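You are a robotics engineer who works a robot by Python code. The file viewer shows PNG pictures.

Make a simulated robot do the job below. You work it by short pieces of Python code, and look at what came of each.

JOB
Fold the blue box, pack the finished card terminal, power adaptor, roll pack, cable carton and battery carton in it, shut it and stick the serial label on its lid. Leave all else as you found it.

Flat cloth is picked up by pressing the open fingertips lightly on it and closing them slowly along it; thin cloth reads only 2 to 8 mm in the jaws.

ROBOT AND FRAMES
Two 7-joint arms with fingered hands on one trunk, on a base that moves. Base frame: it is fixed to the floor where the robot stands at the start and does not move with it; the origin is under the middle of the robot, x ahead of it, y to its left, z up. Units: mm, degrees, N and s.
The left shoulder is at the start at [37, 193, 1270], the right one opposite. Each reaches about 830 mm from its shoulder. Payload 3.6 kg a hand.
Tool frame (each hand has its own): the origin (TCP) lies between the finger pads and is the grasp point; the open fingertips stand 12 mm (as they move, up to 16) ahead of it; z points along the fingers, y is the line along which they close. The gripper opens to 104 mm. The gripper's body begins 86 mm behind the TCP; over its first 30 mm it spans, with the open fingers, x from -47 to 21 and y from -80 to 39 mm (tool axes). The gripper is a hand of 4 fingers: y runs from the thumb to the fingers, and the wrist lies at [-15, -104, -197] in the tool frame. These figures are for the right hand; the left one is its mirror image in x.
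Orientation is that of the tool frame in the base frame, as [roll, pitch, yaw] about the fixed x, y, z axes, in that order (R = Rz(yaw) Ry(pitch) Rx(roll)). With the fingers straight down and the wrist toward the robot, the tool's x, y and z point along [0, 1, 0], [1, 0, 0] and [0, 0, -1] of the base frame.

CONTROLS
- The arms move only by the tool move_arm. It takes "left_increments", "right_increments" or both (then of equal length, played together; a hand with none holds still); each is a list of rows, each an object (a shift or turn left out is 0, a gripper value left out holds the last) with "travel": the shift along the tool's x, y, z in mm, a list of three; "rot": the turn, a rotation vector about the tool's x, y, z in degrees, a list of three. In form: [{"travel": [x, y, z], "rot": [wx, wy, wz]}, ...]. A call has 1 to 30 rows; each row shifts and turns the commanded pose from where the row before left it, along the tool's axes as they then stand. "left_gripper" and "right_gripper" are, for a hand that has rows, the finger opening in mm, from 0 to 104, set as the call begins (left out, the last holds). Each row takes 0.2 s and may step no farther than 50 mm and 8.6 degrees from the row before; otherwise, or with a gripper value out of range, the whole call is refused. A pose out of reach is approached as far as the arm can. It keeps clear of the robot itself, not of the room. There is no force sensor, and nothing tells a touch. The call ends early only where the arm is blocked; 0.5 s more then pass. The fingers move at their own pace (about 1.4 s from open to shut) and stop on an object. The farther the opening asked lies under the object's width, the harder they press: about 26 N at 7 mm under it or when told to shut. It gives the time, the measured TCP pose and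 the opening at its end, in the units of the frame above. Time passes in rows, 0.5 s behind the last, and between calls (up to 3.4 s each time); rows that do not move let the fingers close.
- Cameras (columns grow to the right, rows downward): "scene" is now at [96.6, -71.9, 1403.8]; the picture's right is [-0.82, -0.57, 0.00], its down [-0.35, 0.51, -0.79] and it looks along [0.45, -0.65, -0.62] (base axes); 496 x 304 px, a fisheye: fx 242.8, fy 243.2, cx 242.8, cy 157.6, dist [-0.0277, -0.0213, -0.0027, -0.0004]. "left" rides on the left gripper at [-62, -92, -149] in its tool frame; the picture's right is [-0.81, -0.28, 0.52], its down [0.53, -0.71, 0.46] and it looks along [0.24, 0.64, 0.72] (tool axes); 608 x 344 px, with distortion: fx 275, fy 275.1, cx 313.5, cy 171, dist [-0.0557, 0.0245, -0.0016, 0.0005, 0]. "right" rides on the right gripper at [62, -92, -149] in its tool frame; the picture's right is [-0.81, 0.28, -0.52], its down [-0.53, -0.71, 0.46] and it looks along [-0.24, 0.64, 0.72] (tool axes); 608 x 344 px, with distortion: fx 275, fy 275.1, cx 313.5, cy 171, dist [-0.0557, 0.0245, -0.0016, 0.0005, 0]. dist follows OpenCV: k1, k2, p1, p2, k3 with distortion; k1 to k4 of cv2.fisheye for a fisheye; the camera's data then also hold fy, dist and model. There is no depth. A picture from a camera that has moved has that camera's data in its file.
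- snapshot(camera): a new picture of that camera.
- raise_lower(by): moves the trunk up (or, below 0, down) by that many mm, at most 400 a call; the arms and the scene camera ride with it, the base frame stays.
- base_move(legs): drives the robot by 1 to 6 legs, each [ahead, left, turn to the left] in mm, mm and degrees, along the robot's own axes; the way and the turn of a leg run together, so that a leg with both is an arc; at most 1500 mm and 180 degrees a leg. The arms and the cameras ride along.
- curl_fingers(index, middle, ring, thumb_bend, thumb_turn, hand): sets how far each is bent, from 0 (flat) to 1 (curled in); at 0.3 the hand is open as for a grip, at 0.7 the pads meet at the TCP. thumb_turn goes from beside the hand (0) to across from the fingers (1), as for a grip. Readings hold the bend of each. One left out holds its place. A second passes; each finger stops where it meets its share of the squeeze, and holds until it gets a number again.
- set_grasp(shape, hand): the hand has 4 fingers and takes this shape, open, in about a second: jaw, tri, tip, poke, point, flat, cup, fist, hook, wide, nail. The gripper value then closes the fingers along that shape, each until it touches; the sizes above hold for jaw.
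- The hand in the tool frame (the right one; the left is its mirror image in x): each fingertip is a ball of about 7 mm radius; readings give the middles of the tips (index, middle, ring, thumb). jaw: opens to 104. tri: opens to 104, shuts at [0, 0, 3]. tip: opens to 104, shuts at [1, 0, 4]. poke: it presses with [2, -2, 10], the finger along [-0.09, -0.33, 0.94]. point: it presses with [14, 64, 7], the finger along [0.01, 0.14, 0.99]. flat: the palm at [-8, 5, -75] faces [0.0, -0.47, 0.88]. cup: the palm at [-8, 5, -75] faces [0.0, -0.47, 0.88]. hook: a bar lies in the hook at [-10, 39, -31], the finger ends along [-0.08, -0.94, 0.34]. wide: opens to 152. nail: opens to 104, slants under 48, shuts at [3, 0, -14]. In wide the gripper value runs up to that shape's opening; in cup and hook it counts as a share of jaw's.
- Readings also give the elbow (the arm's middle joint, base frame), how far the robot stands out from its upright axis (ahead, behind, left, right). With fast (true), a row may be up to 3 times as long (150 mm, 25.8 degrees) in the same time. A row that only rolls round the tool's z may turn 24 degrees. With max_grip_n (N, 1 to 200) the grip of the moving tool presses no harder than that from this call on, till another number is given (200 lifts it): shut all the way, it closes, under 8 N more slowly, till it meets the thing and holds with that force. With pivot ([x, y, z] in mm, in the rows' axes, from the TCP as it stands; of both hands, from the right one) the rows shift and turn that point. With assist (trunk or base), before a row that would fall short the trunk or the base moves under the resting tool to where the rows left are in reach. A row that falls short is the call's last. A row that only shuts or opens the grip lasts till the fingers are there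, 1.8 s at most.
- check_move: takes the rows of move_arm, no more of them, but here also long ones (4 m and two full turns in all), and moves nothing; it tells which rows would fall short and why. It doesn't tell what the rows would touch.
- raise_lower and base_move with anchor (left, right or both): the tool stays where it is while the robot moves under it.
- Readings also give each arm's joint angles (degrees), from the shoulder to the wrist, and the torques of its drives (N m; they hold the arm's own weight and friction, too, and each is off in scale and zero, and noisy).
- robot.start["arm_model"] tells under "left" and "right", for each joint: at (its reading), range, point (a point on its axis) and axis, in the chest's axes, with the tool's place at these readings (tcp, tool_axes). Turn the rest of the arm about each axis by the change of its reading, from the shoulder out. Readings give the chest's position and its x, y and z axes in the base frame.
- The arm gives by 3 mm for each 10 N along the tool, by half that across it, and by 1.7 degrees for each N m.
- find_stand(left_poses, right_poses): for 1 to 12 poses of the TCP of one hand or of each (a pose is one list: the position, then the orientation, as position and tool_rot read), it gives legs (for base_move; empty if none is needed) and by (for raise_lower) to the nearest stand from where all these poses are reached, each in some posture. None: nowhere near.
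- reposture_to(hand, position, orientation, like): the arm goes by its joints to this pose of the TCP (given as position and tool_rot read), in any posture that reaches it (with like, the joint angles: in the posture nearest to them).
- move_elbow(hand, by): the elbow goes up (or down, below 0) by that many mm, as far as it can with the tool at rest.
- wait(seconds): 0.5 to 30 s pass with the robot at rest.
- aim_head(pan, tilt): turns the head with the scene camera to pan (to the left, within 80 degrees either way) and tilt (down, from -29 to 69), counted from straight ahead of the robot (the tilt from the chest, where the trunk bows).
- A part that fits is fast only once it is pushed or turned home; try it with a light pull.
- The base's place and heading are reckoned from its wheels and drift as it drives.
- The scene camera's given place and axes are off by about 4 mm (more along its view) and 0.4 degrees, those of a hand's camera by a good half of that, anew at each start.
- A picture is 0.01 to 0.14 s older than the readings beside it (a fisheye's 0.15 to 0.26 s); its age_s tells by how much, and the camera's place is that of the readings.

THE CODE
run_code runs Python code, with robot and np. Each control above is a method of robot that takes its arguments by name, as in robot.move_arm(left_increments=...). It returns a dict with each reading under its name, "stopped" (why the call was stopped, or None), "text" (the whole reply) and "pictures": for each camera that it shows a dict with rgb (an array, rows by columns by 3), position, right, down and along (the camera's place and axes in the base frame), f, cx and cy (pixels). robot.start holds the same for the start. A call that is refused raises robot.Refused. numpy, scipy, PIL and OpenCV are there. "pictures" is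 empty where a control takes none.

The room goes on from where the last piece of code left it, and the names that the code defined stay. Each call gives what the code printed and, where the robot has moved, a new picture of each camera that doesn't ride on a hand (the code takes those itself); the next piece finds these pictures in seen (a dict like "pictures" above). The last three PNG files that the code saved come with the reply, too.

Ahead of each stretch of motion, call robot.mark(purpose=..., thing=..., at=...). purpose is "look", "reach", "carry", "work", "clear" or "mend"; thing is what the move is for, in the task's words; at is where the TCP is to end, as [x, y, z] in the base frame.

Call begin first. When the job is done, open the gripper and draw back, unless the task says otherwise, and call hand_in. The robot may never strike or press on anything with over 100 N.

Request:
begin()

```text
The code runs in /workdir/runs/start0.
clock: 0.0
left_position: [484.6, -7.0, 1074.4]
left_tool_rot: [-180.0, 0.1, 89.9]
left_opening: 103.8
left_shape: jaw
left_bend: [0.3, 0.3, 0.3, 0.3, 0.97]
left_fingertips: [[-6.6, 57.2, 2.3], [11.4, 59.3, 4.8], [28.0, 59.8, 0.2], [-0.2, -59.3, 2.2]]
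left_joint angles: [64.8, 5.1, -42.0, 110.5, 12.4, -115.1, 46.4]
left_joint torques: [18.75, -1.49, 5.87, 2.65, -0.25, 0.19, 0.32]
left_elbow: [282.0, 198.4, 1078.3]
right_position: [385.5, -463.6, 1111.8]
right_tool_rot: [179.9, 0.0, 89.9]
right_opening: 103.6
right_shape: jaw
right_bend: [0.3, 0.3, 0.3, 0.3, 0.97]
right_fingertips: [[6.1, 58.2, 3.0], [-10.6, 59.3, 4.6], [-27.9, 58.8, -0.7], [-0.1, -58.5, 2.2]]
right_joint angles: [9.2, 63.4, 38.9, 113.6, 69.5, -89.9, 5.7]
right_joint torques: [4.85, 13.8, 6.08, 1.74, -0.22, 0.63, 0.05]
right_elbow: [45.0, -479.2, 1145.7]
trunk travel left (down, up): [-493.0, 43.0]
robot x, y, heading: [-2.3, -2.4, 0.1]
stands out: [561.0, 260.0, 271.0, 555.0]
chest position: [17.3, 0.6, 1274.7]
chest axes: [[0.9586, 0.0, -0.2848], [0.0, 1.0, 0.0], [0.2848, 0.0, 0.9586]]
head pan, tilt: [-55.6, 38.0]
at 0 s; pictures: scene
```

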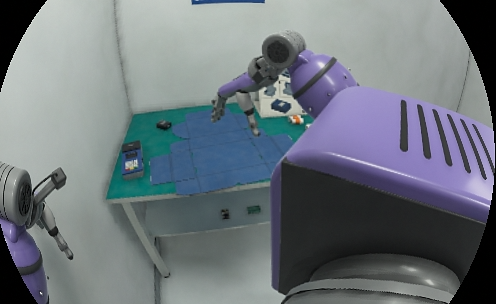

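```python
import numpy as np, cv2
from PIL import Image
print(robot.start.keys())
print(robot.start['text'])
print(robot.start['arm_model'])
for c in ['scene','left','right']:
    r=robot.snapshot(camera=c)
    p=r['pictures'][c]
    print(c,{k:v for k,v in p.items() if k!='rgb'})
    Image.fromarray(p['rgb']).resize((p['rgb'].shape[1]*3,p['rgb'].shape[0]*3),Image.LANCZOS).save(c+'.png')
print([m for m in dir(robot) if not m.startswith('_')])
```

```text
dict_keys(['stopped', 'text', 'clock', 'left_position', 'left_tool_rot', 'left_opening', 'left_shape', 'left_bend', 'left_fingertips', 'left_joint angles', 'left_joint torques', 'left_elbow', 'right_position', 'right_tool_rot', 'right_opening', 'right_shape', 'right_bend', 'right_fingertips', 'right_joint angles', 'right_joint torques', 'right_elbow', 'trunk travel left (down, up)', 'robot x, y, heading', 'stands out', 'chest position', 'chest axes', 'head pan, tilt', 'pictures', 'arm_model'])
clock: 0.0
left_position: [484.6, -7.0, 1074.4]
left_tool_rot: [-180.0, 0.1, 89.9]
left_opening: 103.8
left_shape: jaw
left_bend: [0.3, 0.3, 0.3, 0.3, 0.97]
left_fingertips: [[-6.6, 57.2, 2.3], [11.4, 59.3, 4.8], [28.0, 59.8, 0.2], [-0.2, -59.3, 2.2]]
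left_joint angles: [64.8, 5.1, -42.0, 110.5, 12.4, -115.1, 46.4]
left_joint torques: [18.75, -1.49, 5.87, 2.65, -0.25, 0.19, 0.32]
left_elbow: [282.0, 198.4, 1078.3]
right_position: [385.5, -463.6, 1111.8]
right_tool_rot: [179.9, 0.0, 89.9]
right_opening: 103.6
right_shape: jaw
right_bend: [0.3, 0.3, 0.3, 0.3, 0.97]
right_fingertips: [[6.1, 58.2, 3.0], [-10.6, 59.3, 4.6], [-27.9, 58.8, -0.7], [-0.1, -58.5, 2.2]]
right_joint angles: [9.2, 63.4, 38.9, 113.6, 69.5, -89.9, 5.7]
right_joint torques: [4.85, 13.8, 6.08, 1.74, -0.22, 0.63, 0.05]
right_elbow: [45.0, -479.2, 1145.7]
trunk travel left (down, up): [-493.0, 43.0]
robot x, y, heading: [-2.3, -2.4, 0.1]
stands out: [561.0, 260.0, 271.0, 555.0]
chest position: [17.3, 0.6, 1274.7]
chest axes: [[0.9586, 0.0, -0.2848], [0.0, 1.0, 0.0], [0.2848, 0.0, 0.9586]]
head pan, tilt: [-55.6, 38.0]
{'left': {'at': [64.8, 5.07, -42.05, 110.55, 12.44, -115.11, 46.4], 'range': [[-66.0, 170.0], [-23.0, 147.0], [-147.0, 147.0], [2.0, 144.0], [-164.0, 164.0], [-115.0, 115.0], [-172.0, 172.0]], 'point': [[20.0, 124.6, 0.0], [20.0, 192.6, 0.0], [104.4, 200.9, -39.7], [312.0, 200.7, -113.5], [343.1, 135.9, -48.9], [349.0, 7.5, 98.8], [393.2, 7.5, 66.1]], 'axis': [[0.0, -1.0, 0.0], [0.4258, 0.0, 0.9048], [-0.9013, -0.0884, 0.4241], [-0.2258, -0.7397, -0.634], [-0.0299, 0.6557, -0.7544], [-0.4303, -0.6897, -0.5824], [-0.8042, -0.0001, 0.5943]], 'slides': [False, False, False, False, False, False, False], 'tcp': [505.3, -7.5, -60.5], 'tool_axes': [[-0.0001, 1.0, 0.0001], [0.9586, 0.0001, 0.2846], [0.2846, 0.0001, -0.9586]]}, 'right': {'at': [9.2, 63.36, 38.92, 113.61, 69.47, -89.89, 5.73], 'range': [[-66.0, 170.0], [-23.0, 147.0], [-147.0, 147.0], [2.0, 144.0], [-164.0, 164.0], [-115.0, 115.0], [-172.0, 172.0]], 'point': [[20.0, -124.6, 0.0], [20.0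, -192.6, 0.0], [26.7, -276.3, -41.4], [62.1, -479.7, -118.3], [126.6, -497.7, -48.6], [242.7, -478.1, 107.9], [286.9, -478.1, 75.3]], 'axis': [[0.0, -1.0, 0.0], [-0.9871, 0.0, -0.1598], [0.0717, -0.8938, -0.4426], [-0.7313, -0.3488, 0.5861], [0.5928, 0.0998, 0.7992], [0.0593, -0.995, 0.0803], [0.8043, 0.0, -0.5942]], 'slides': [False, False, False, False, False, False, False], 'tcp': [399.0, -463.1, -51.4], 'tool_axes': [[0.0, 1.0, 0.0], [0.9586, 0.0, 0.2848], [0.2848, 0.0, -0.9586]]}}
scene {'position': array([  96.6,  -71.9, 1403.8]), 'right': array([-0.825 , -0.5652,  0.    ]), 'down': array([-0.3483,  0.5084, -0.7875]), 'along': array([ 0.4451, -0.6497, -0.6163]), 'f': 242.8, 'cx': 242.8, 'cy': 157.6, 'fy': 243.2, 'dist': array([-0.0277, -0.0213, -0.0027, -0.0004]), 'model': 'fisheye', 'age_s': 0.262}
left {'position': array([ 393.3,  -69.5, 1221.5]), 'right': array([-0.2768, -0.8103, -0.5165]), 'down': array([-0.714 ,  0.5332, -0.4538]), 'along': array([ 0.6431,  0.2431, -0.7261]), 'f': 275.0, 'cx': 313.5, 'cy': 171.0, 'fy': 275.1, 'dist': array([-0.0557,  0.0245, -0.0016,  0.0005,  0.    ]), 'model': 'radial', 'age_s': 0.101}
right {'position': array([ 293.5, -402. , 1262.5]), 'right': array([ 0.2764, -0.8108,  0.5159]), 'down': array([-0.7132, -0.5329, -0.4554]), 'along': array([ 0.6441, -0.2421, -0.7256]), 'f': 275.0, 'cx': 313.5, 'cy': 171.0, 'fy': 275.1, 'dist': array([-0.0557,  0.0245, -0.0016,  0.0005,  0.    ]), 'model': 'radial', 'age_s': 0.128}
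['Refused', 'start']
at 0 s; pictures: scene.png, left.png, right.png
```

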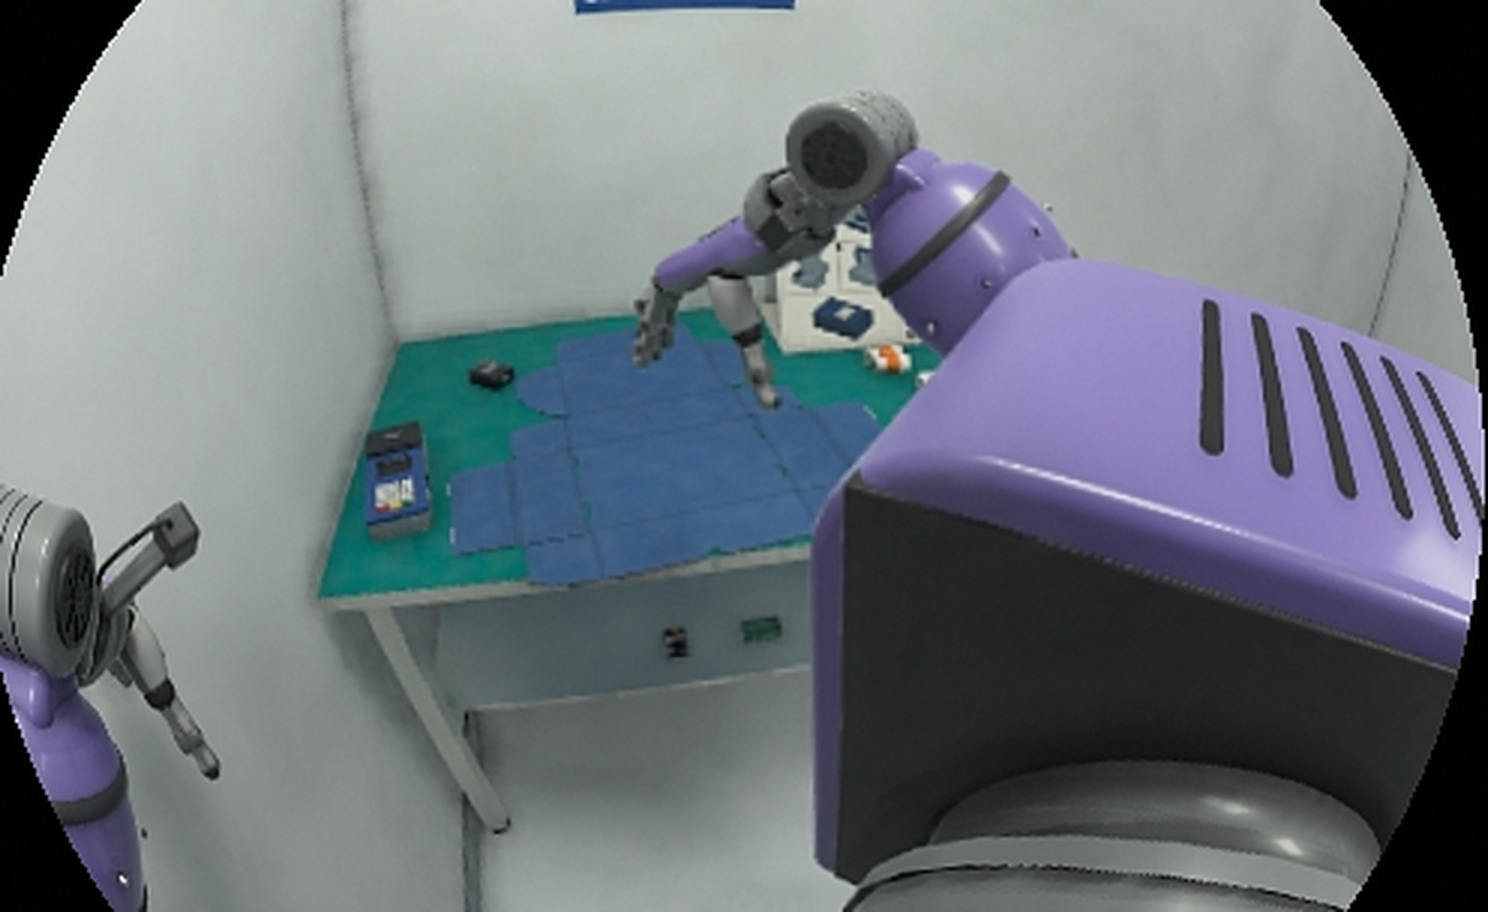

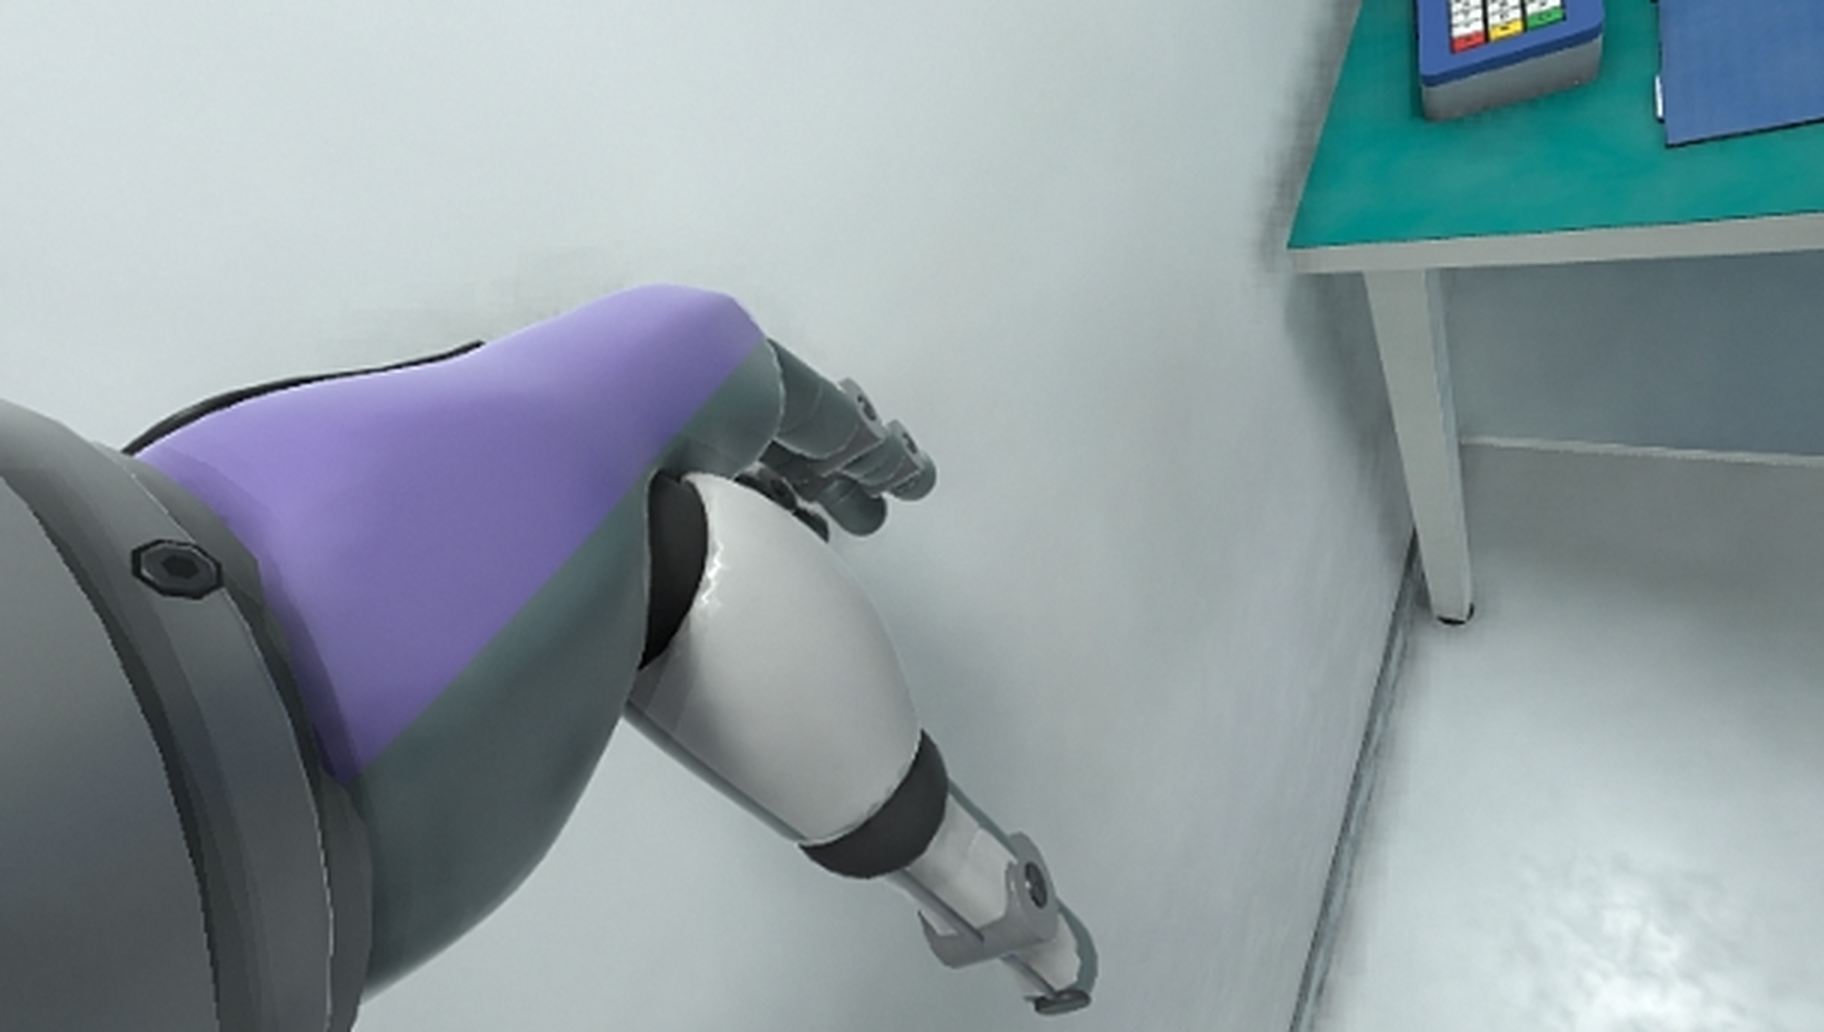

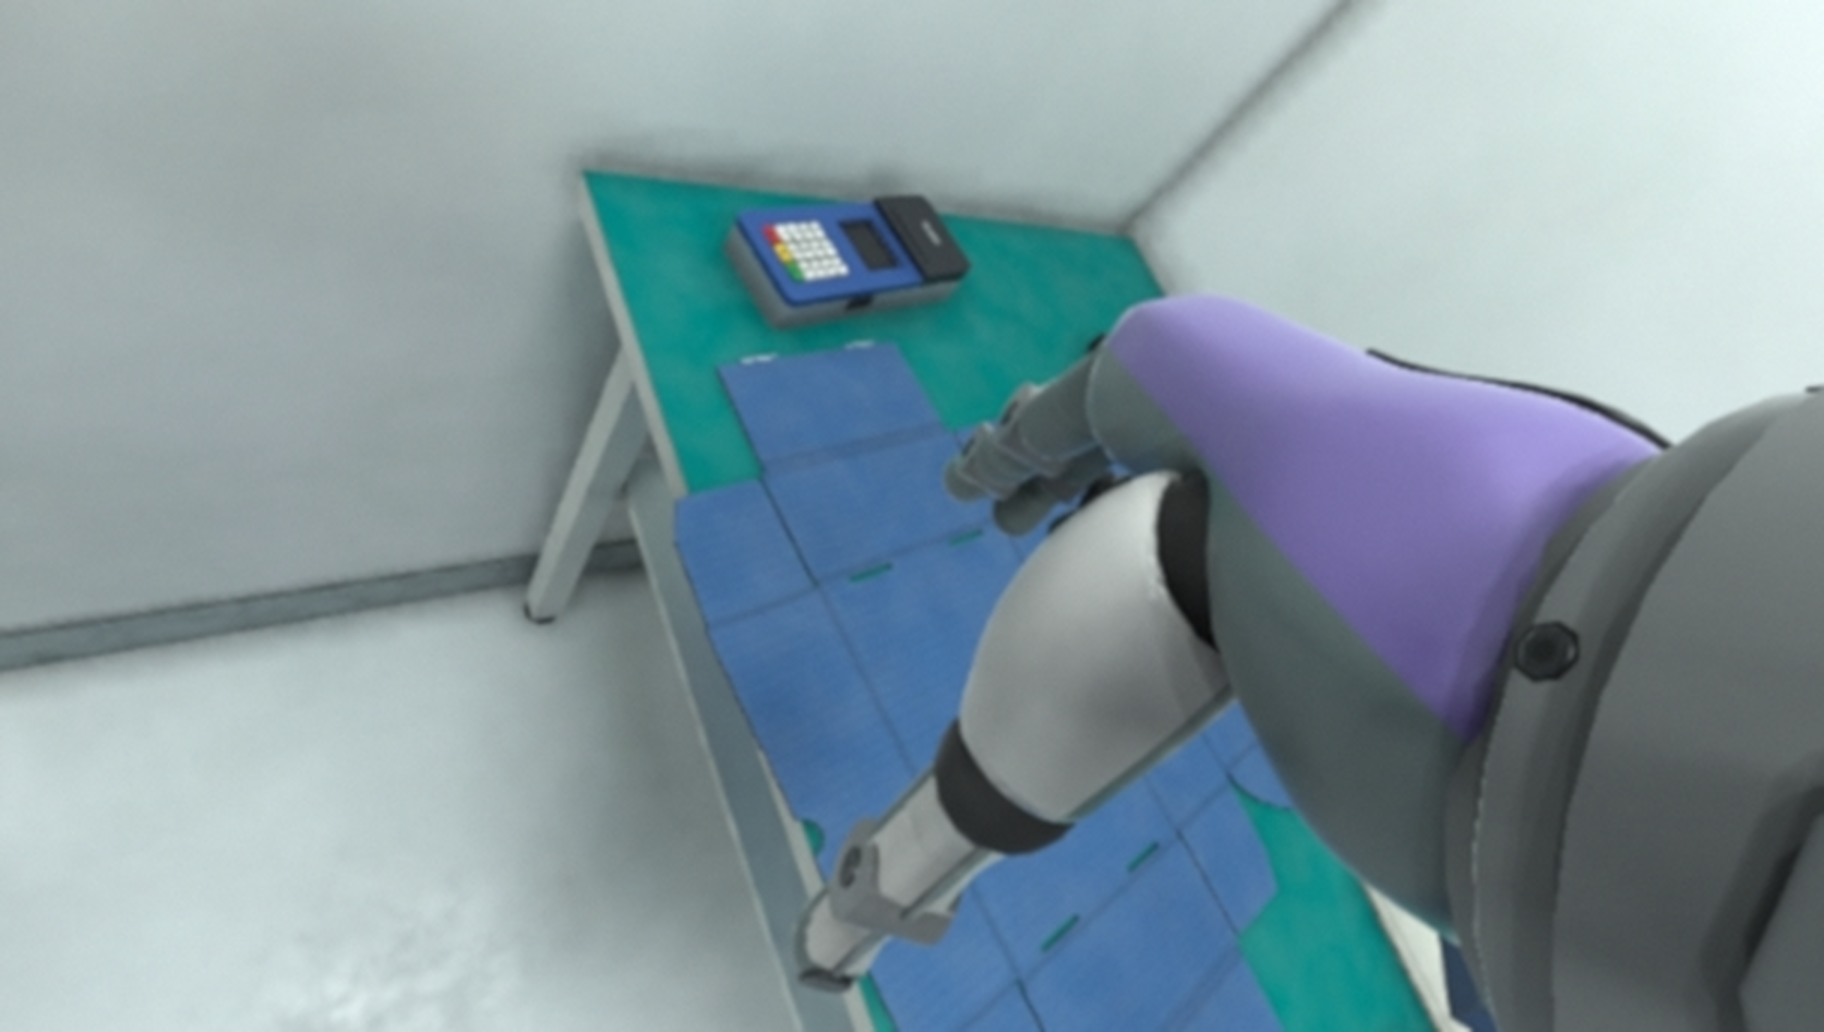

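```python
from scipy.spatial.transform import Rotation as Rot
from scipy.optimize import least_squares
np.set_printoptions(precision=1,suppress=True,linewidth=160)
def cam_R(p): 
    R=np.array([p['right'],p['down'],p['along']],float).T
    u,s,vt=np.linalg.svd(R); return u@vt
def Kmat(p): return np.array([[p['f'],0,p['cx']],[0,p.get('fy',p['f']),p['cy']],[0,0,1.]])
def ray(p,uv):
    uv=np.array(uv,float).reshape(-1,1,2)
    if p['model']=='fisheye':
        x=(uv[:,0,0]-p['cx'])/p['f']; y=(uv[:,0,1]-p['cy'])/p['fy']
        td=np.hypot(x,y); k=p['dist']; t=td.copy()
        for i in range(30):
            f=t*(1+k[0]*t**2+k[1]*t**4+k[2]*t**6+k[3]*t**8)-td
            df=1+3*k[0]*t**2+5*k[1]*t**4+7*k[2]*t**6+9*k[3]*t**8
            t=t-f/df
        s=np.sin(t)/np.maximum(td,1e-9)
        d=np.stack([x*s,y*s,np.cos(t)],1)
    else:
        n=cv2.undistortPointsIter(uv,Kmat(p),np.array(p['dist'],float),None,None,(3,50,1e-9))[:,0]
        d=np.c_[n,np.ones(len(n))]; d/=np.linalg.norm(d,axis=1)[:,None]
    return d@cam_R(p).T
def proj(p,X):
    X=np.array(X,float).reshape(-1,3); c=(X-p['position'])@cam_R(p)
    if p['model']=='fisheye':
        r=np.hypot(c[:,0],c[:,1]); t=np.arctan2(r,c[:,2]); k=p['dist']
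        td=t*(1+k[0]*t**2+k[1]*t**4+k[2]*t**6+k[3]*t**8)
        s=td/np.maximum(r,1e-9)
        uv=np.c_[p['cx']+p['f']*c[:,0]*s,p['cy']+p['fy']*c[:,1]*s]
        uv[t>1.45]=-1e4
        return uv
    x=c[:,0]/c[:,2]; y=c[:,1]/c[:,2]; k1,k2,p1,p2,k3=p['dist']; r2=x*x+y*y
    f=1+k1*r2+k2*r2**2+k3*r2**3
    xd=x*f+2*p1*x*y+p2*(r2+2*x*x); yd=y*f+p1*(r2+2*y*y)+2*p2*x*y
    uv=np.c_[p['cx']+p['f']*xd,p['cy']+p['fy']*yd]; uv[c[:,2]<1]=-1e4
    return uv
def onz(p,uv,z):
    d=ray(p,uv); t=(z-p['position'][2])/d[:,2]
    o=p['position']+d*t[:,None]
    return o[0] if len(o)==1 else o
def tri(*obs):
    A=np.zeros((3,3)); b=np.zeros(3); L=[]
    for p,uv in obs:
        d=ray(p,uv)[0]; M=np.eye(3)-np.outer(d,d); A+=M; b+=M@p['position']; L.append((M,p['position']))
    X=np.linalg.solve(A,b)
    return X,np.array([np.linalg.norm(M@(X-o)) for M,o in L])
def s3(u,v,s=3): return ((u+.5)/s-.5,(v+.5)/s-.5)
def snap(c): return robot.snapshot(camera=c)['pictures'][c]
def big(p,name,s=3):
    Image.fromarray(p['rgb']).resize((p['rgb'].shape[1]*s,p['rgb'].shape[0]*s),Image.LANCZOS).save(name)
S0,L0,R0=snap('scene'),snap('left'),snap('right')
print(tri((S0,s3(319,598)),(L0,s3(1289,248)),(R0,s3(583,171))))
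print(tri((S0,s3(455,555)),(L0,s3(1668,146)),(R0,s3(719,367))))
print(tri((S0,s3(400,343)),(R0,s3(1130,237))))
print(tri((S0,s3(500,828)),(L0,s3(1453,620)),(R0,s3(540,618))))
```

```text
(array([ 766.8, -206.4,  830.2]), array([5.7, 1.9, 4.2]))
(array([ 678.3, -361.3,  834. ]), array([5.4, 2.8, 3.1]))
(array([1221.1, -644.8,  830.6]), array([10., 10.]))
(array([ 801.7, -287.6,   20.4]), array([13.9,  5.2, 11.7]))
at 0 s; pictures: none, as the robot has not moved
```

```python
from PIL import ImageDraw
def ortho(p,c,ang,w,h,z,res=1.0,grid=50,name=None):
    # top-down view; 'up' in picture = direction ang (deg, base), c = centre
    a=np.radians(ang); f=np.array([np.cos(a),np.sin(a)]); r=np.array([np.sin(a),-np.cos(a)])
    W,H=int(w/res),int(h/res)
    uu,vv=np.meshgrid((np.arange(W)-W/2)*res,(H/2-np.arange(H))*res)
    X=np.c_[c[0]+uu.ravel()*r[0]+vv.ravel()*f[0],c[1]+uu.ravel()*r[1]+vv.ravel()*f[1],np.full(W*H,z)]
    uv=proj(p,X).astype(np.float32)
    im=cv2.remap(p['rgb'],uv[:,0].reshape(H,W),uv[:,1].reshape(H,W),cv2.INTER_CUBIC)
    if name: Image.fromarray(im).save(name)
    return im
ZT=830
for p,uv in [(S0,(319,598)),(S0,(520,583)),(S0,(800,547)),(S0,(400,343)),(S0,(700,310)),(R0,(583,171)),(R0,(688,490)),(R0,(862,985)),(R0,(1130,237)),(L0,(1289,248)),(L0,(1820,212))]:
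    print(uv,onz(p,s3(*uv),ZT))
ortho(S0,(500,-700),-135,1600,1100,ZT,name='a.png');ortho(R0,(500,-700),-135,1600,1100,ZT,name='b.png');
```

```text
(319, 598) [ 775.9 -208.   830. ]
(520, 583) [ 591.7 -383.7  830. ]
(800, 547) [ 368.2 -610.8  830. ]
(400, 343) [1244.6 -655.5  830. ]
(700, 310) [  831.8 -1049.3   830. ]
(583, 171) [ 760.9 -208.2  830. ]
(688, 490) [ 581.  -390.1  830. ]
(862, 985) [ 377.4 -598.2  830. ]
(1130, 237) [1199.2 -639.3  830. ]
(1289, 248) [ 764.9 -204.9  830. ]
(1820, 212) [ 605.2 -364.   830. ]
at 0 s; pictures: a.png, b.png
```

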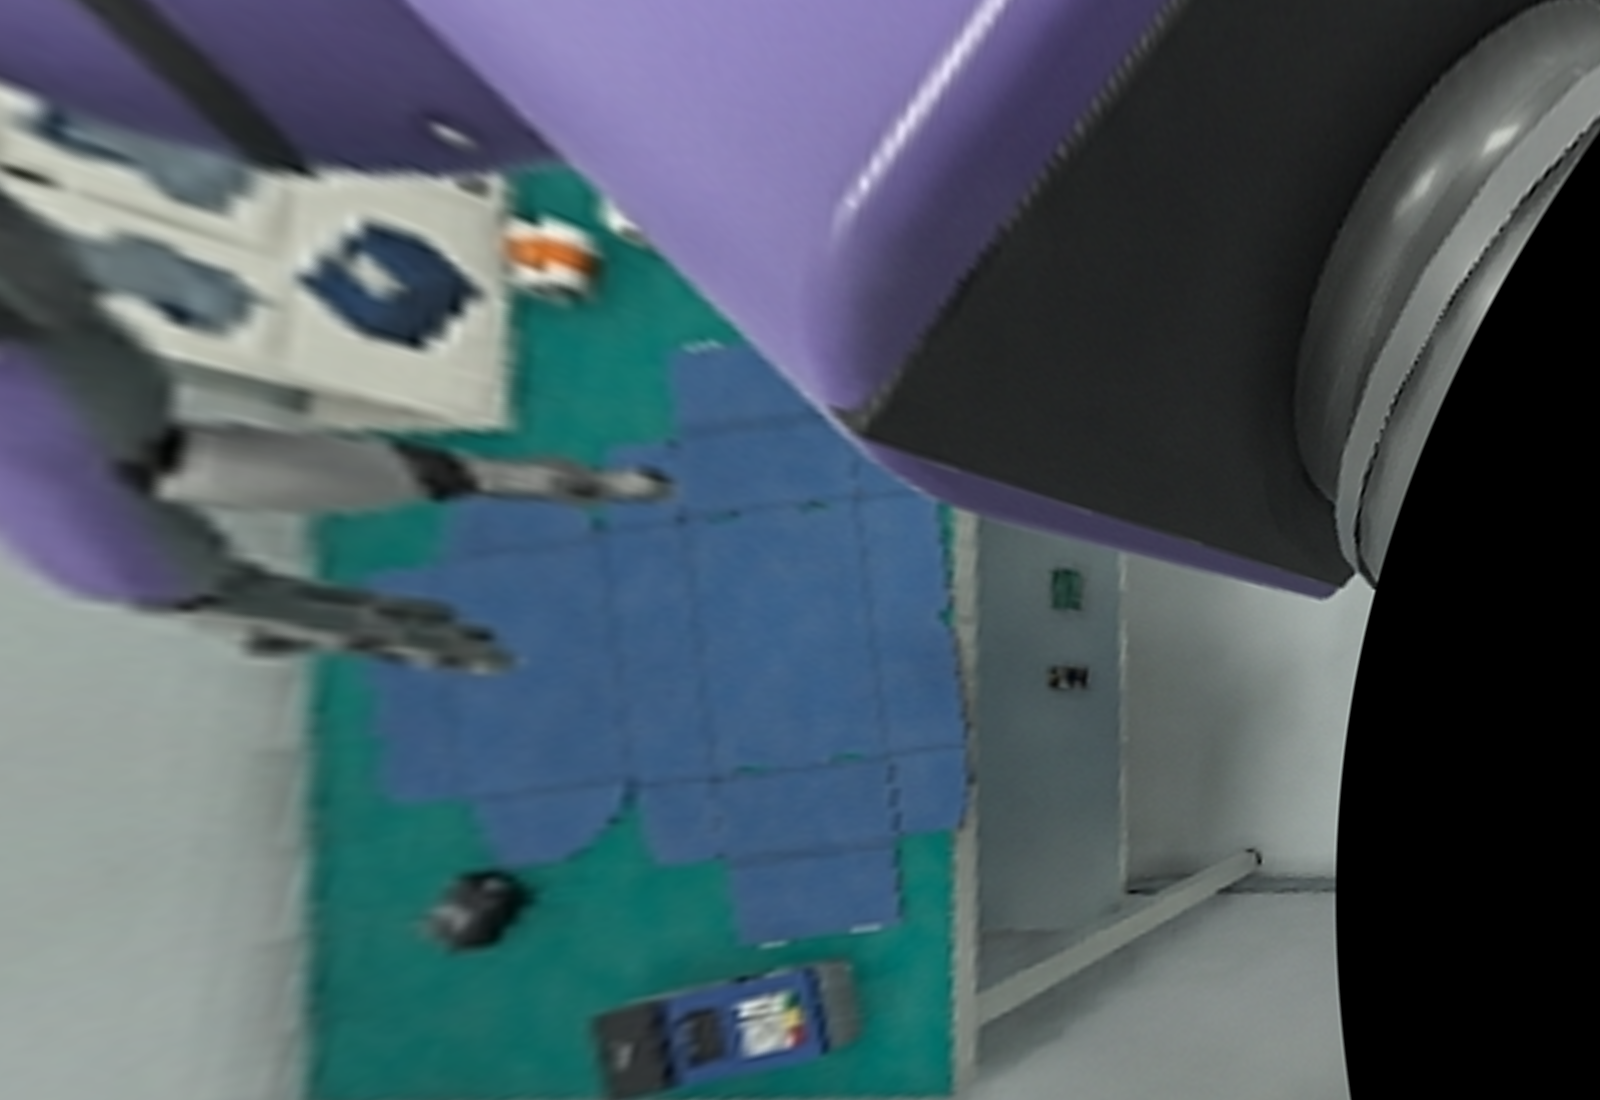

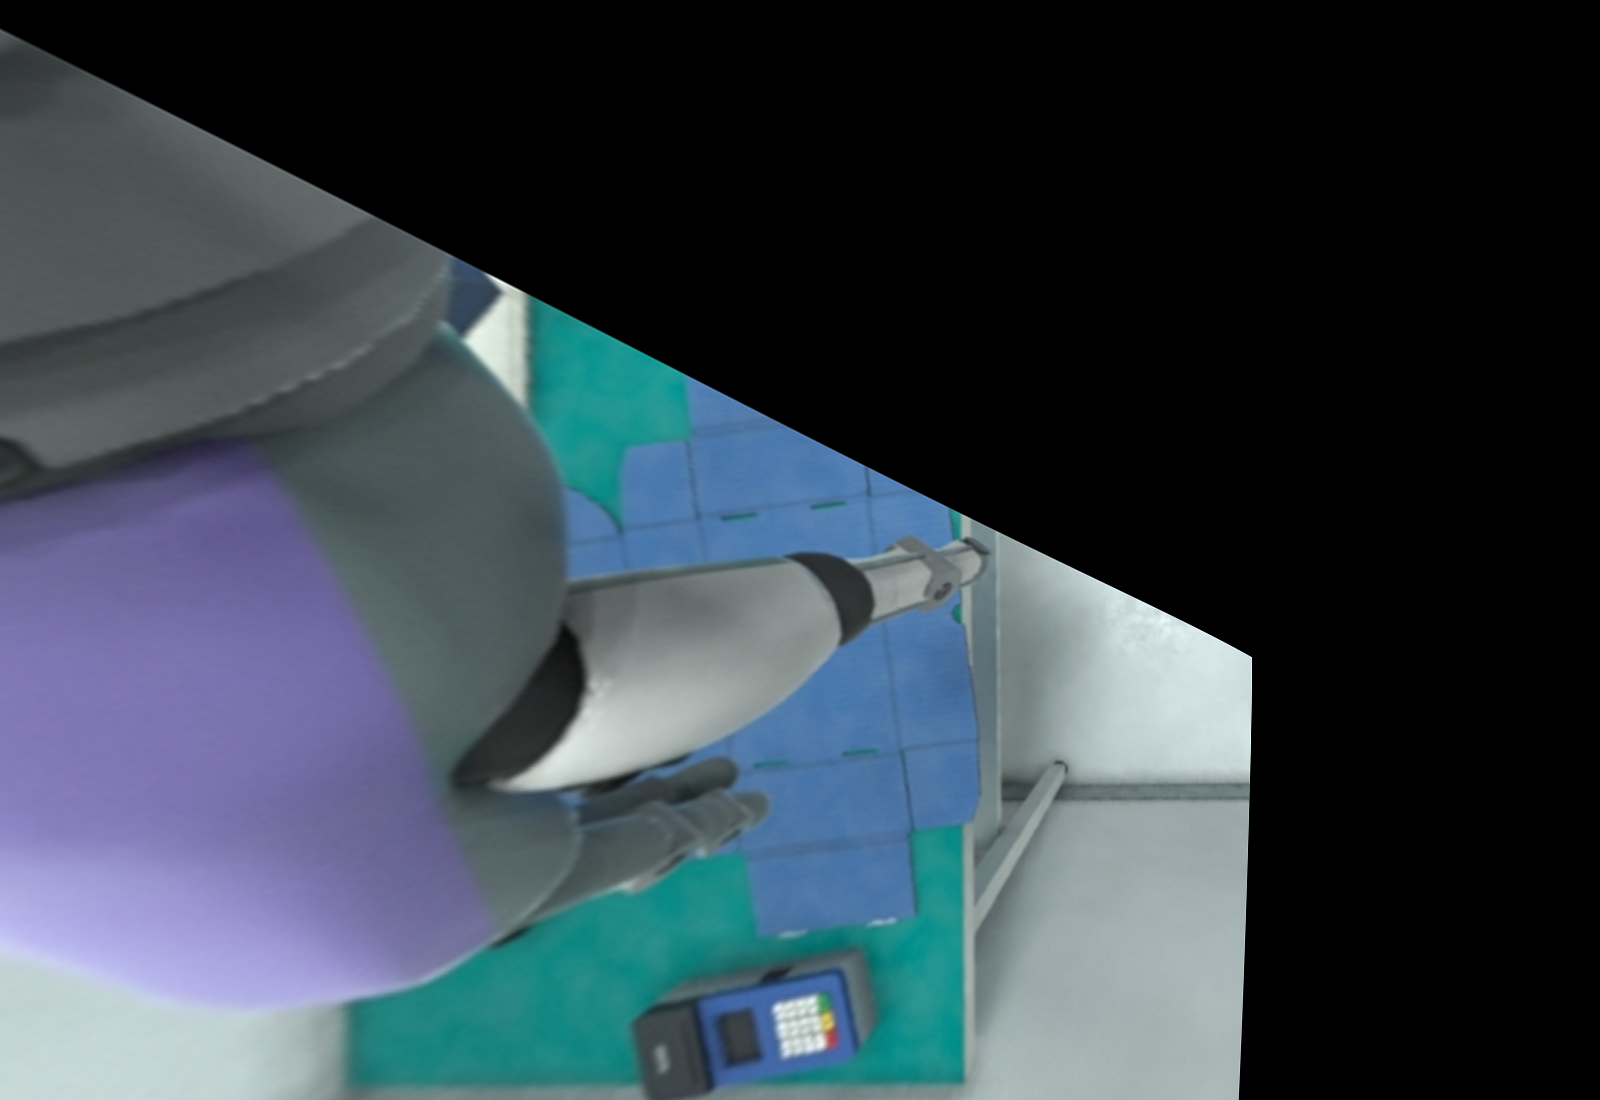

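```python
def toT(X): X=np.array(X); return np.array([(X[0]-X[1])*.7071,(X[0]+X[1])*.7071,X[2]])
X,e=tri((S0,s3(468,712)),(L0,s3(1465,440)),(R0,s3(630,505))); print(toT(X),e)
# slot centres in right cam
pts={'Lslot_f':(872,572),'Lslot_b':(966,538),'Rslot_f':(1060,933),'Rslot_b':(1143,857),'FL':(819,583),'BR':(1180,833),'FR':(1018,981)}
for k,v in pts.items(): print(k,onz(R0,s3(*v),832))
r=robot.find_stand(left_poses=[[640,-540,860,180,0,51],[720,-400,860,180,0,51],[830,-800,870,180,-30,51]],right_poses=[[480,-740,860,180,0,51],[400,-900,860,180,0,51]])
print(r['text'])
```

```text
[810.1 334.6 409. ] [6.9 7.2 6.4]
Lslot_f [ 600.1 -515.5  832. ]
Lslot_b [ 669.3 -569.6  832. ]
Rslot_f [ 447.3 -710.9  832. ]
Rslot_b [ 518.  -765.6  832. ]
FL [ 571.7 -487.1  832. ]
BR [ 548.2 -795.5  832. ]
FR [ 412.1 -688.7  832. ]
legs: [[225.0, -675.0, 0.0], [0.0, 0.0, -30.0]]
by: 0.0
at 0 s; pictures: scene
```

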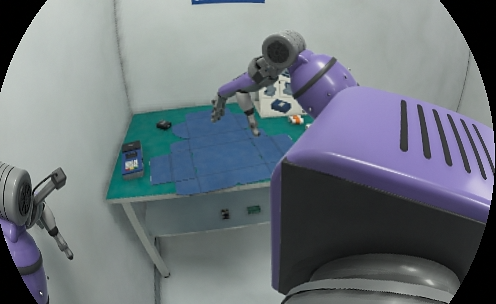

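```python
def twist(d,th):
    t=np.radians(th)
    if abs(t)<1e-6: return [d[0],d[1],th]
    V=np.array([[np.sin(t)/t,-(1-np.cos(t))/t],[(1-np.cos(t))/t,np.sin(t)/t]])
    v=np.linalg.solve(V,d); return [float(v[0]),float(v[1]),float(th)]
leg=twist([198.5,-354.8],-38.1); print(leg)
robot.mark(purpose='reach',thing='blue box',at=[559,-640,1074])
r=robot.base_move(legs=[leg]); print(r['text'])
r=robot.aim_head(pan=0,tilt=35); 
S1,L1,R1=snap('scene'),snap('left'),snap('right')
big(S1,'a.png');big(L1,'b.png');big(R1,'c.png')
```

```text
[309.0967886959552, -275.6303486492931, -38.1]
clock: 3.2
left_position: [570.2, -659.8, 1073.8]
left_tool_rot: [-179.9, 0.0, 51.4]
left_opening: 103.8
left_shape: jaw
left_bend: [0.3, 0.3, 0.3, 0.3, 0.97]
left_fingertips: [[-6.6, 57.2, 2.3], [11.4, 59.3, 4.8], [28.0, 59.8, 0.2], [-0.2, -59.3, 2.2]]
left_joint angles: [64.8, 5.1, -42.1, 110.5, 12.4, -115.1, 46.4]
left_joint torques: [18.11, -1.59, 5.98, 2.71, -0.12, 0.27, 0.28]
left_elbow: [544.9, -372.7, 1078.6]
right_position: [208.6, -954.1, 1114.0]
right_tool_rot: [-180.0, 0.0, 51.5]
right_opening: 103.6
right_shape: jaw
right_bend: [0.3, 0.3, 0.3, 0.3, 0.97]
right_fingertips: [[6.1, 58.2, 3.0], [-10.6, 59.3, 4.6], [-27.9, 58.8, -0.7], [-0.1, -58.5, 2.2]]
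right_joint angles: [9.2, 63.4, 38.9, 113.6, 69.5, -89.9, 5.7]
right_joint torques: [4.24, 14.34, 5.28, 1.85, -0.31, 0.71, 0.11]
right_elbow: [-64.7, -751.6, 1147.0]
trunk travel left (down, up): [-493.0, 43.0]
robot x, y, heading: [197.8, -351.2, -38.5]
stands out: [561.0, 260.0, 271.0, 554.0]
chest position: [211.7, -362.4, 1276.9]
chest axes: [[0.7489, -0.5985, -0.2846], [0.6241, 0.7813, -0.0006], [0.2227, -0.1772, 0.9587]]
head pan, tilt: [-55.6, 38.0]
at 5 s; pictures: scene, a.png, b.png, c.png
```

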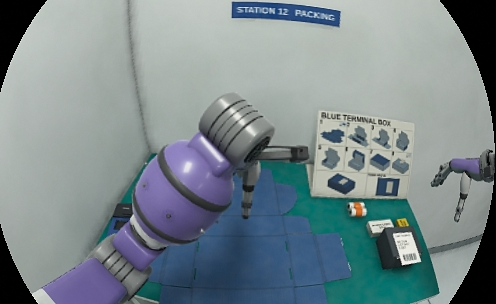

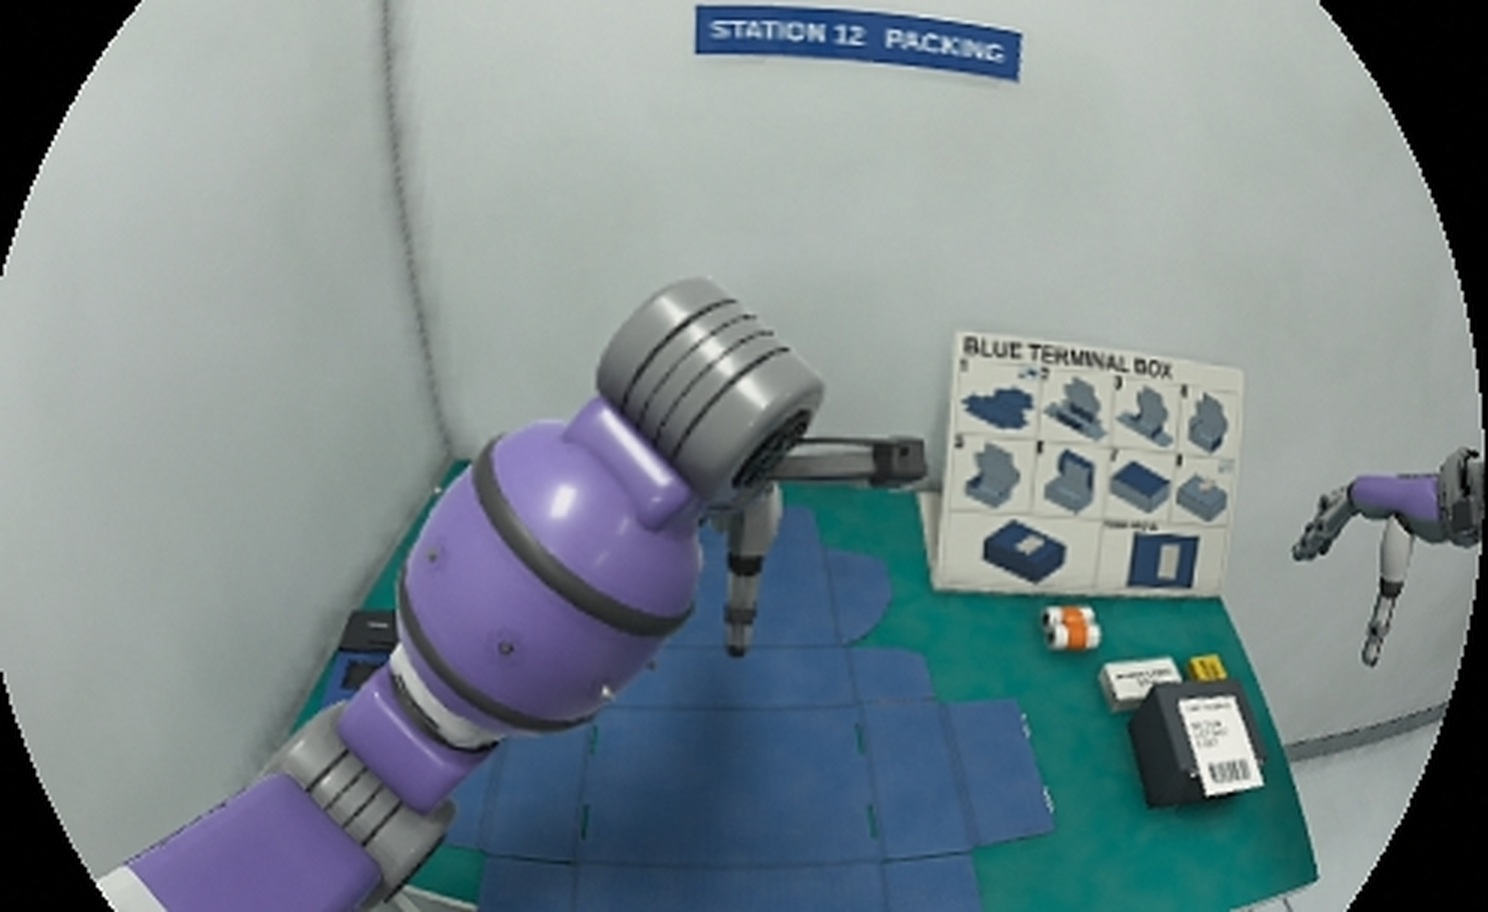

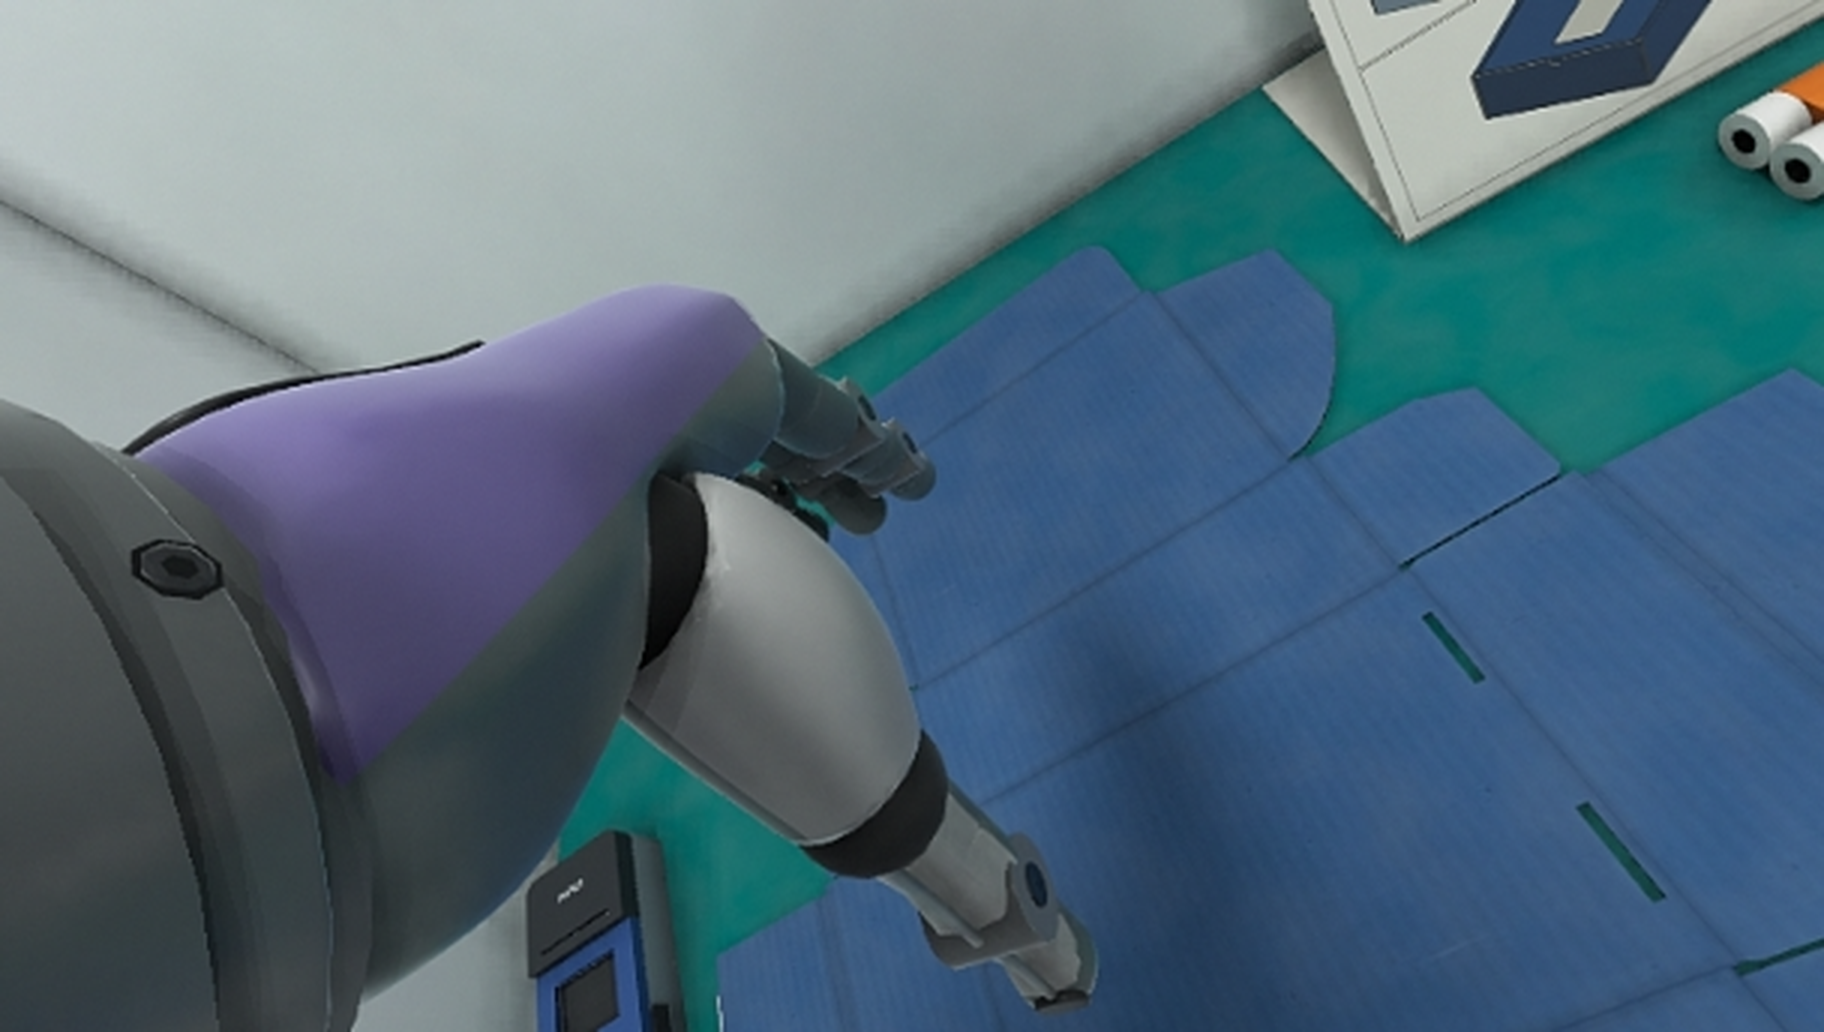

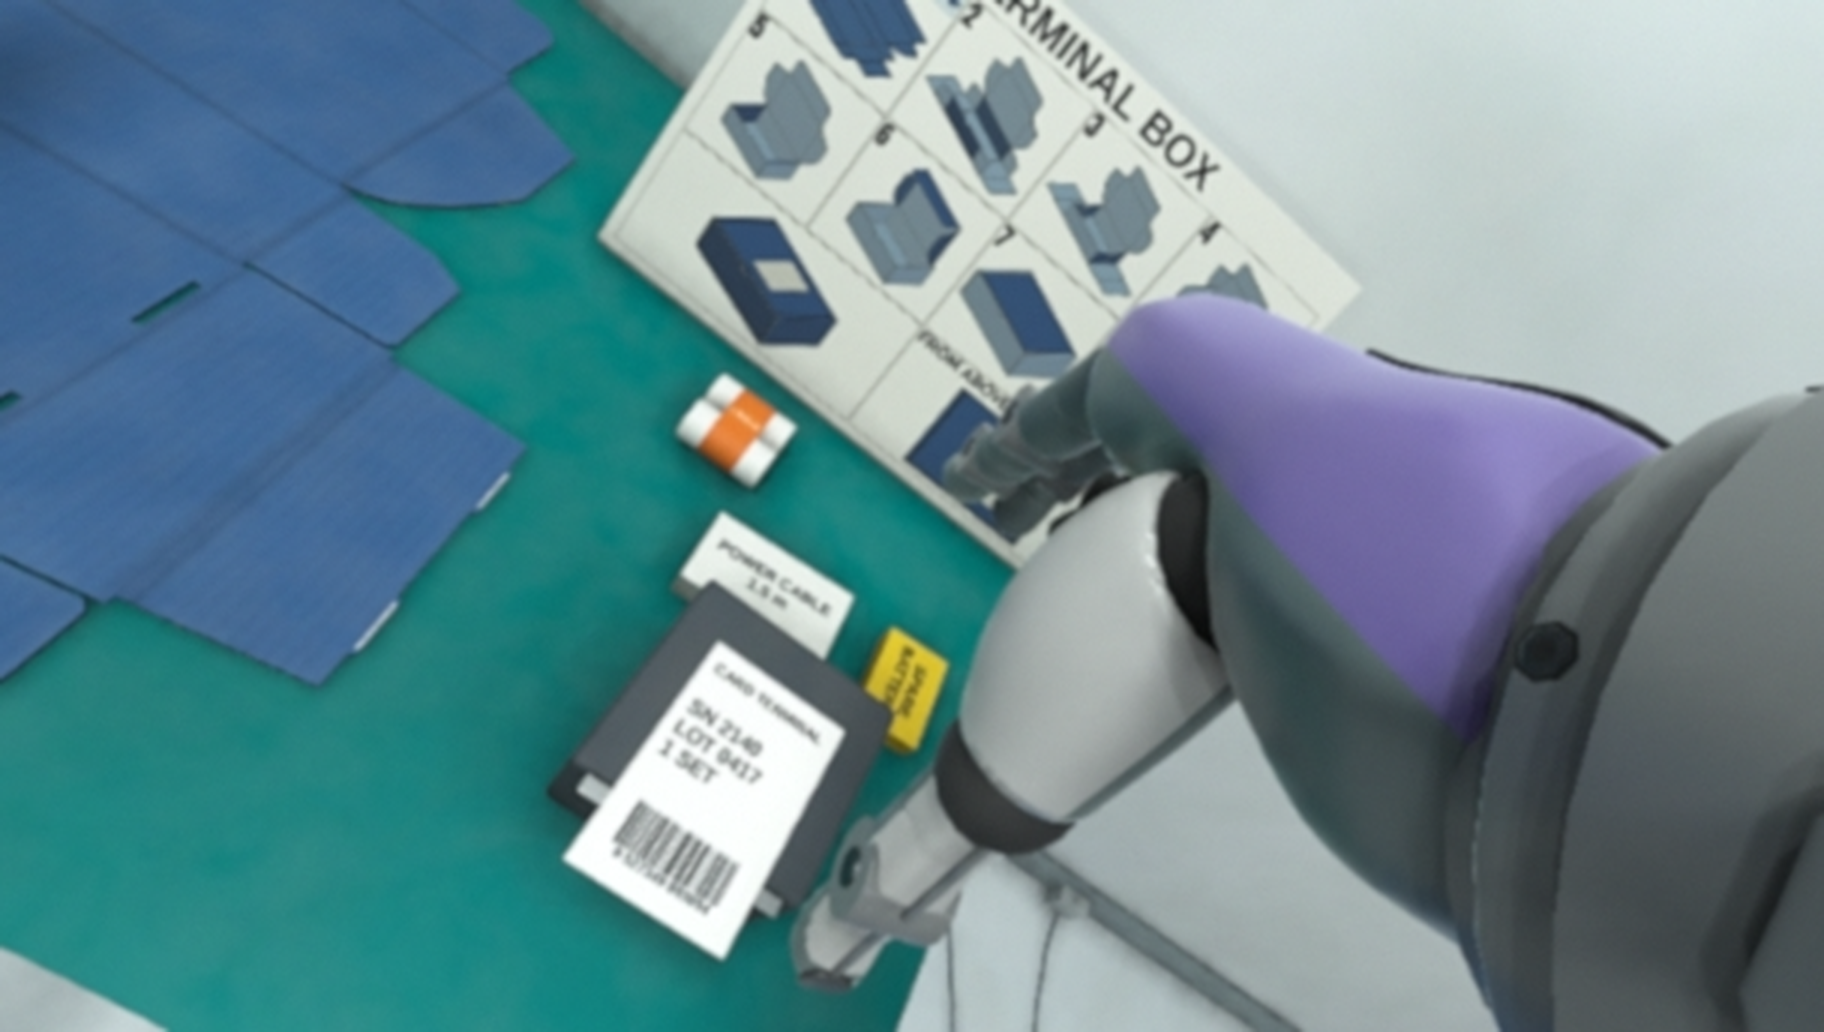

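```python
# table height by triangulating slot ends seen by several cameras
obs={'RslotB_far':[(L1,(1428,615)),(R1,(197,285)),(S1,(858,724))],
'RslotB_near':[(L1,(1480,681)),(R1,(135,322)),(S1,(862,754))],
'RslotF_far':[(L1,(1582,805)),(R1,(16,396)),(S1,(869,804))],
'BRcorner':[(L1,(1403,568)),(R1,(245,265)),(S1,(856,703))],
'innerR_far':[(L1,(1792,369)),(R1,(526,447)),(S1,(1018,700))],
'card_BL':[(L1,(1405,242)),(R1,(598,238)),(S1,(935,588))],
'dust_tip':[(L1,(1273,250)),(R1,(574,160))]}
for k,o in obs.items():
    print(k,*tri(*[(p,s3(*uv)) for p,uv in o]), tri(*[(p,s3(*uv)) for p,uv in o[:2]])[0])
C0=np.array([558.7,-640.4]); 
c=C0+150*np.array([.788,-.6157])
ortho(L1,c,-38,1200,800,832,res=.75,name='a.png');ortho(R1,c,-38,1400,800,832,res=.875,name='b.png');ortho(S1,c,-38,1400,800,832,res=.875,name='c.png');
```

```text
RslotB_far [ 535.2 -789.1  826.1] [4.6 4.  8.1] [ 530.1 -789.3  826.9]
RslotB_near [ 508.1 -767.1  826.2] [4.5 3.4 7.5] [ 503.4 -767.5  827. ]
RslotF_far [ 463.7 -732.3  826.4] [4.4 4.1 8. ] [ 459.2 -732.8  826.1]
BRcorner [ 553.6 -807.7  824.7] [ 6.4  4.4 10. ] [ 546.4 -808.   827.2]
innerR_far [ 440.6 -933.5  828.1] [3.7 3.4 6.7] [ 436.7 -933.5  828.8]
card_BL [ 608.7 -996.2  827.7] [5.  4.6 8.1] [ 602.1 -994.5  830.2]
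dust_tip [ 675.1 -988.   828.3] [2.3 2.3] [ 675.1 -988.   828.3]
at 5 s; pictures: a.png, b.png, c.png
```

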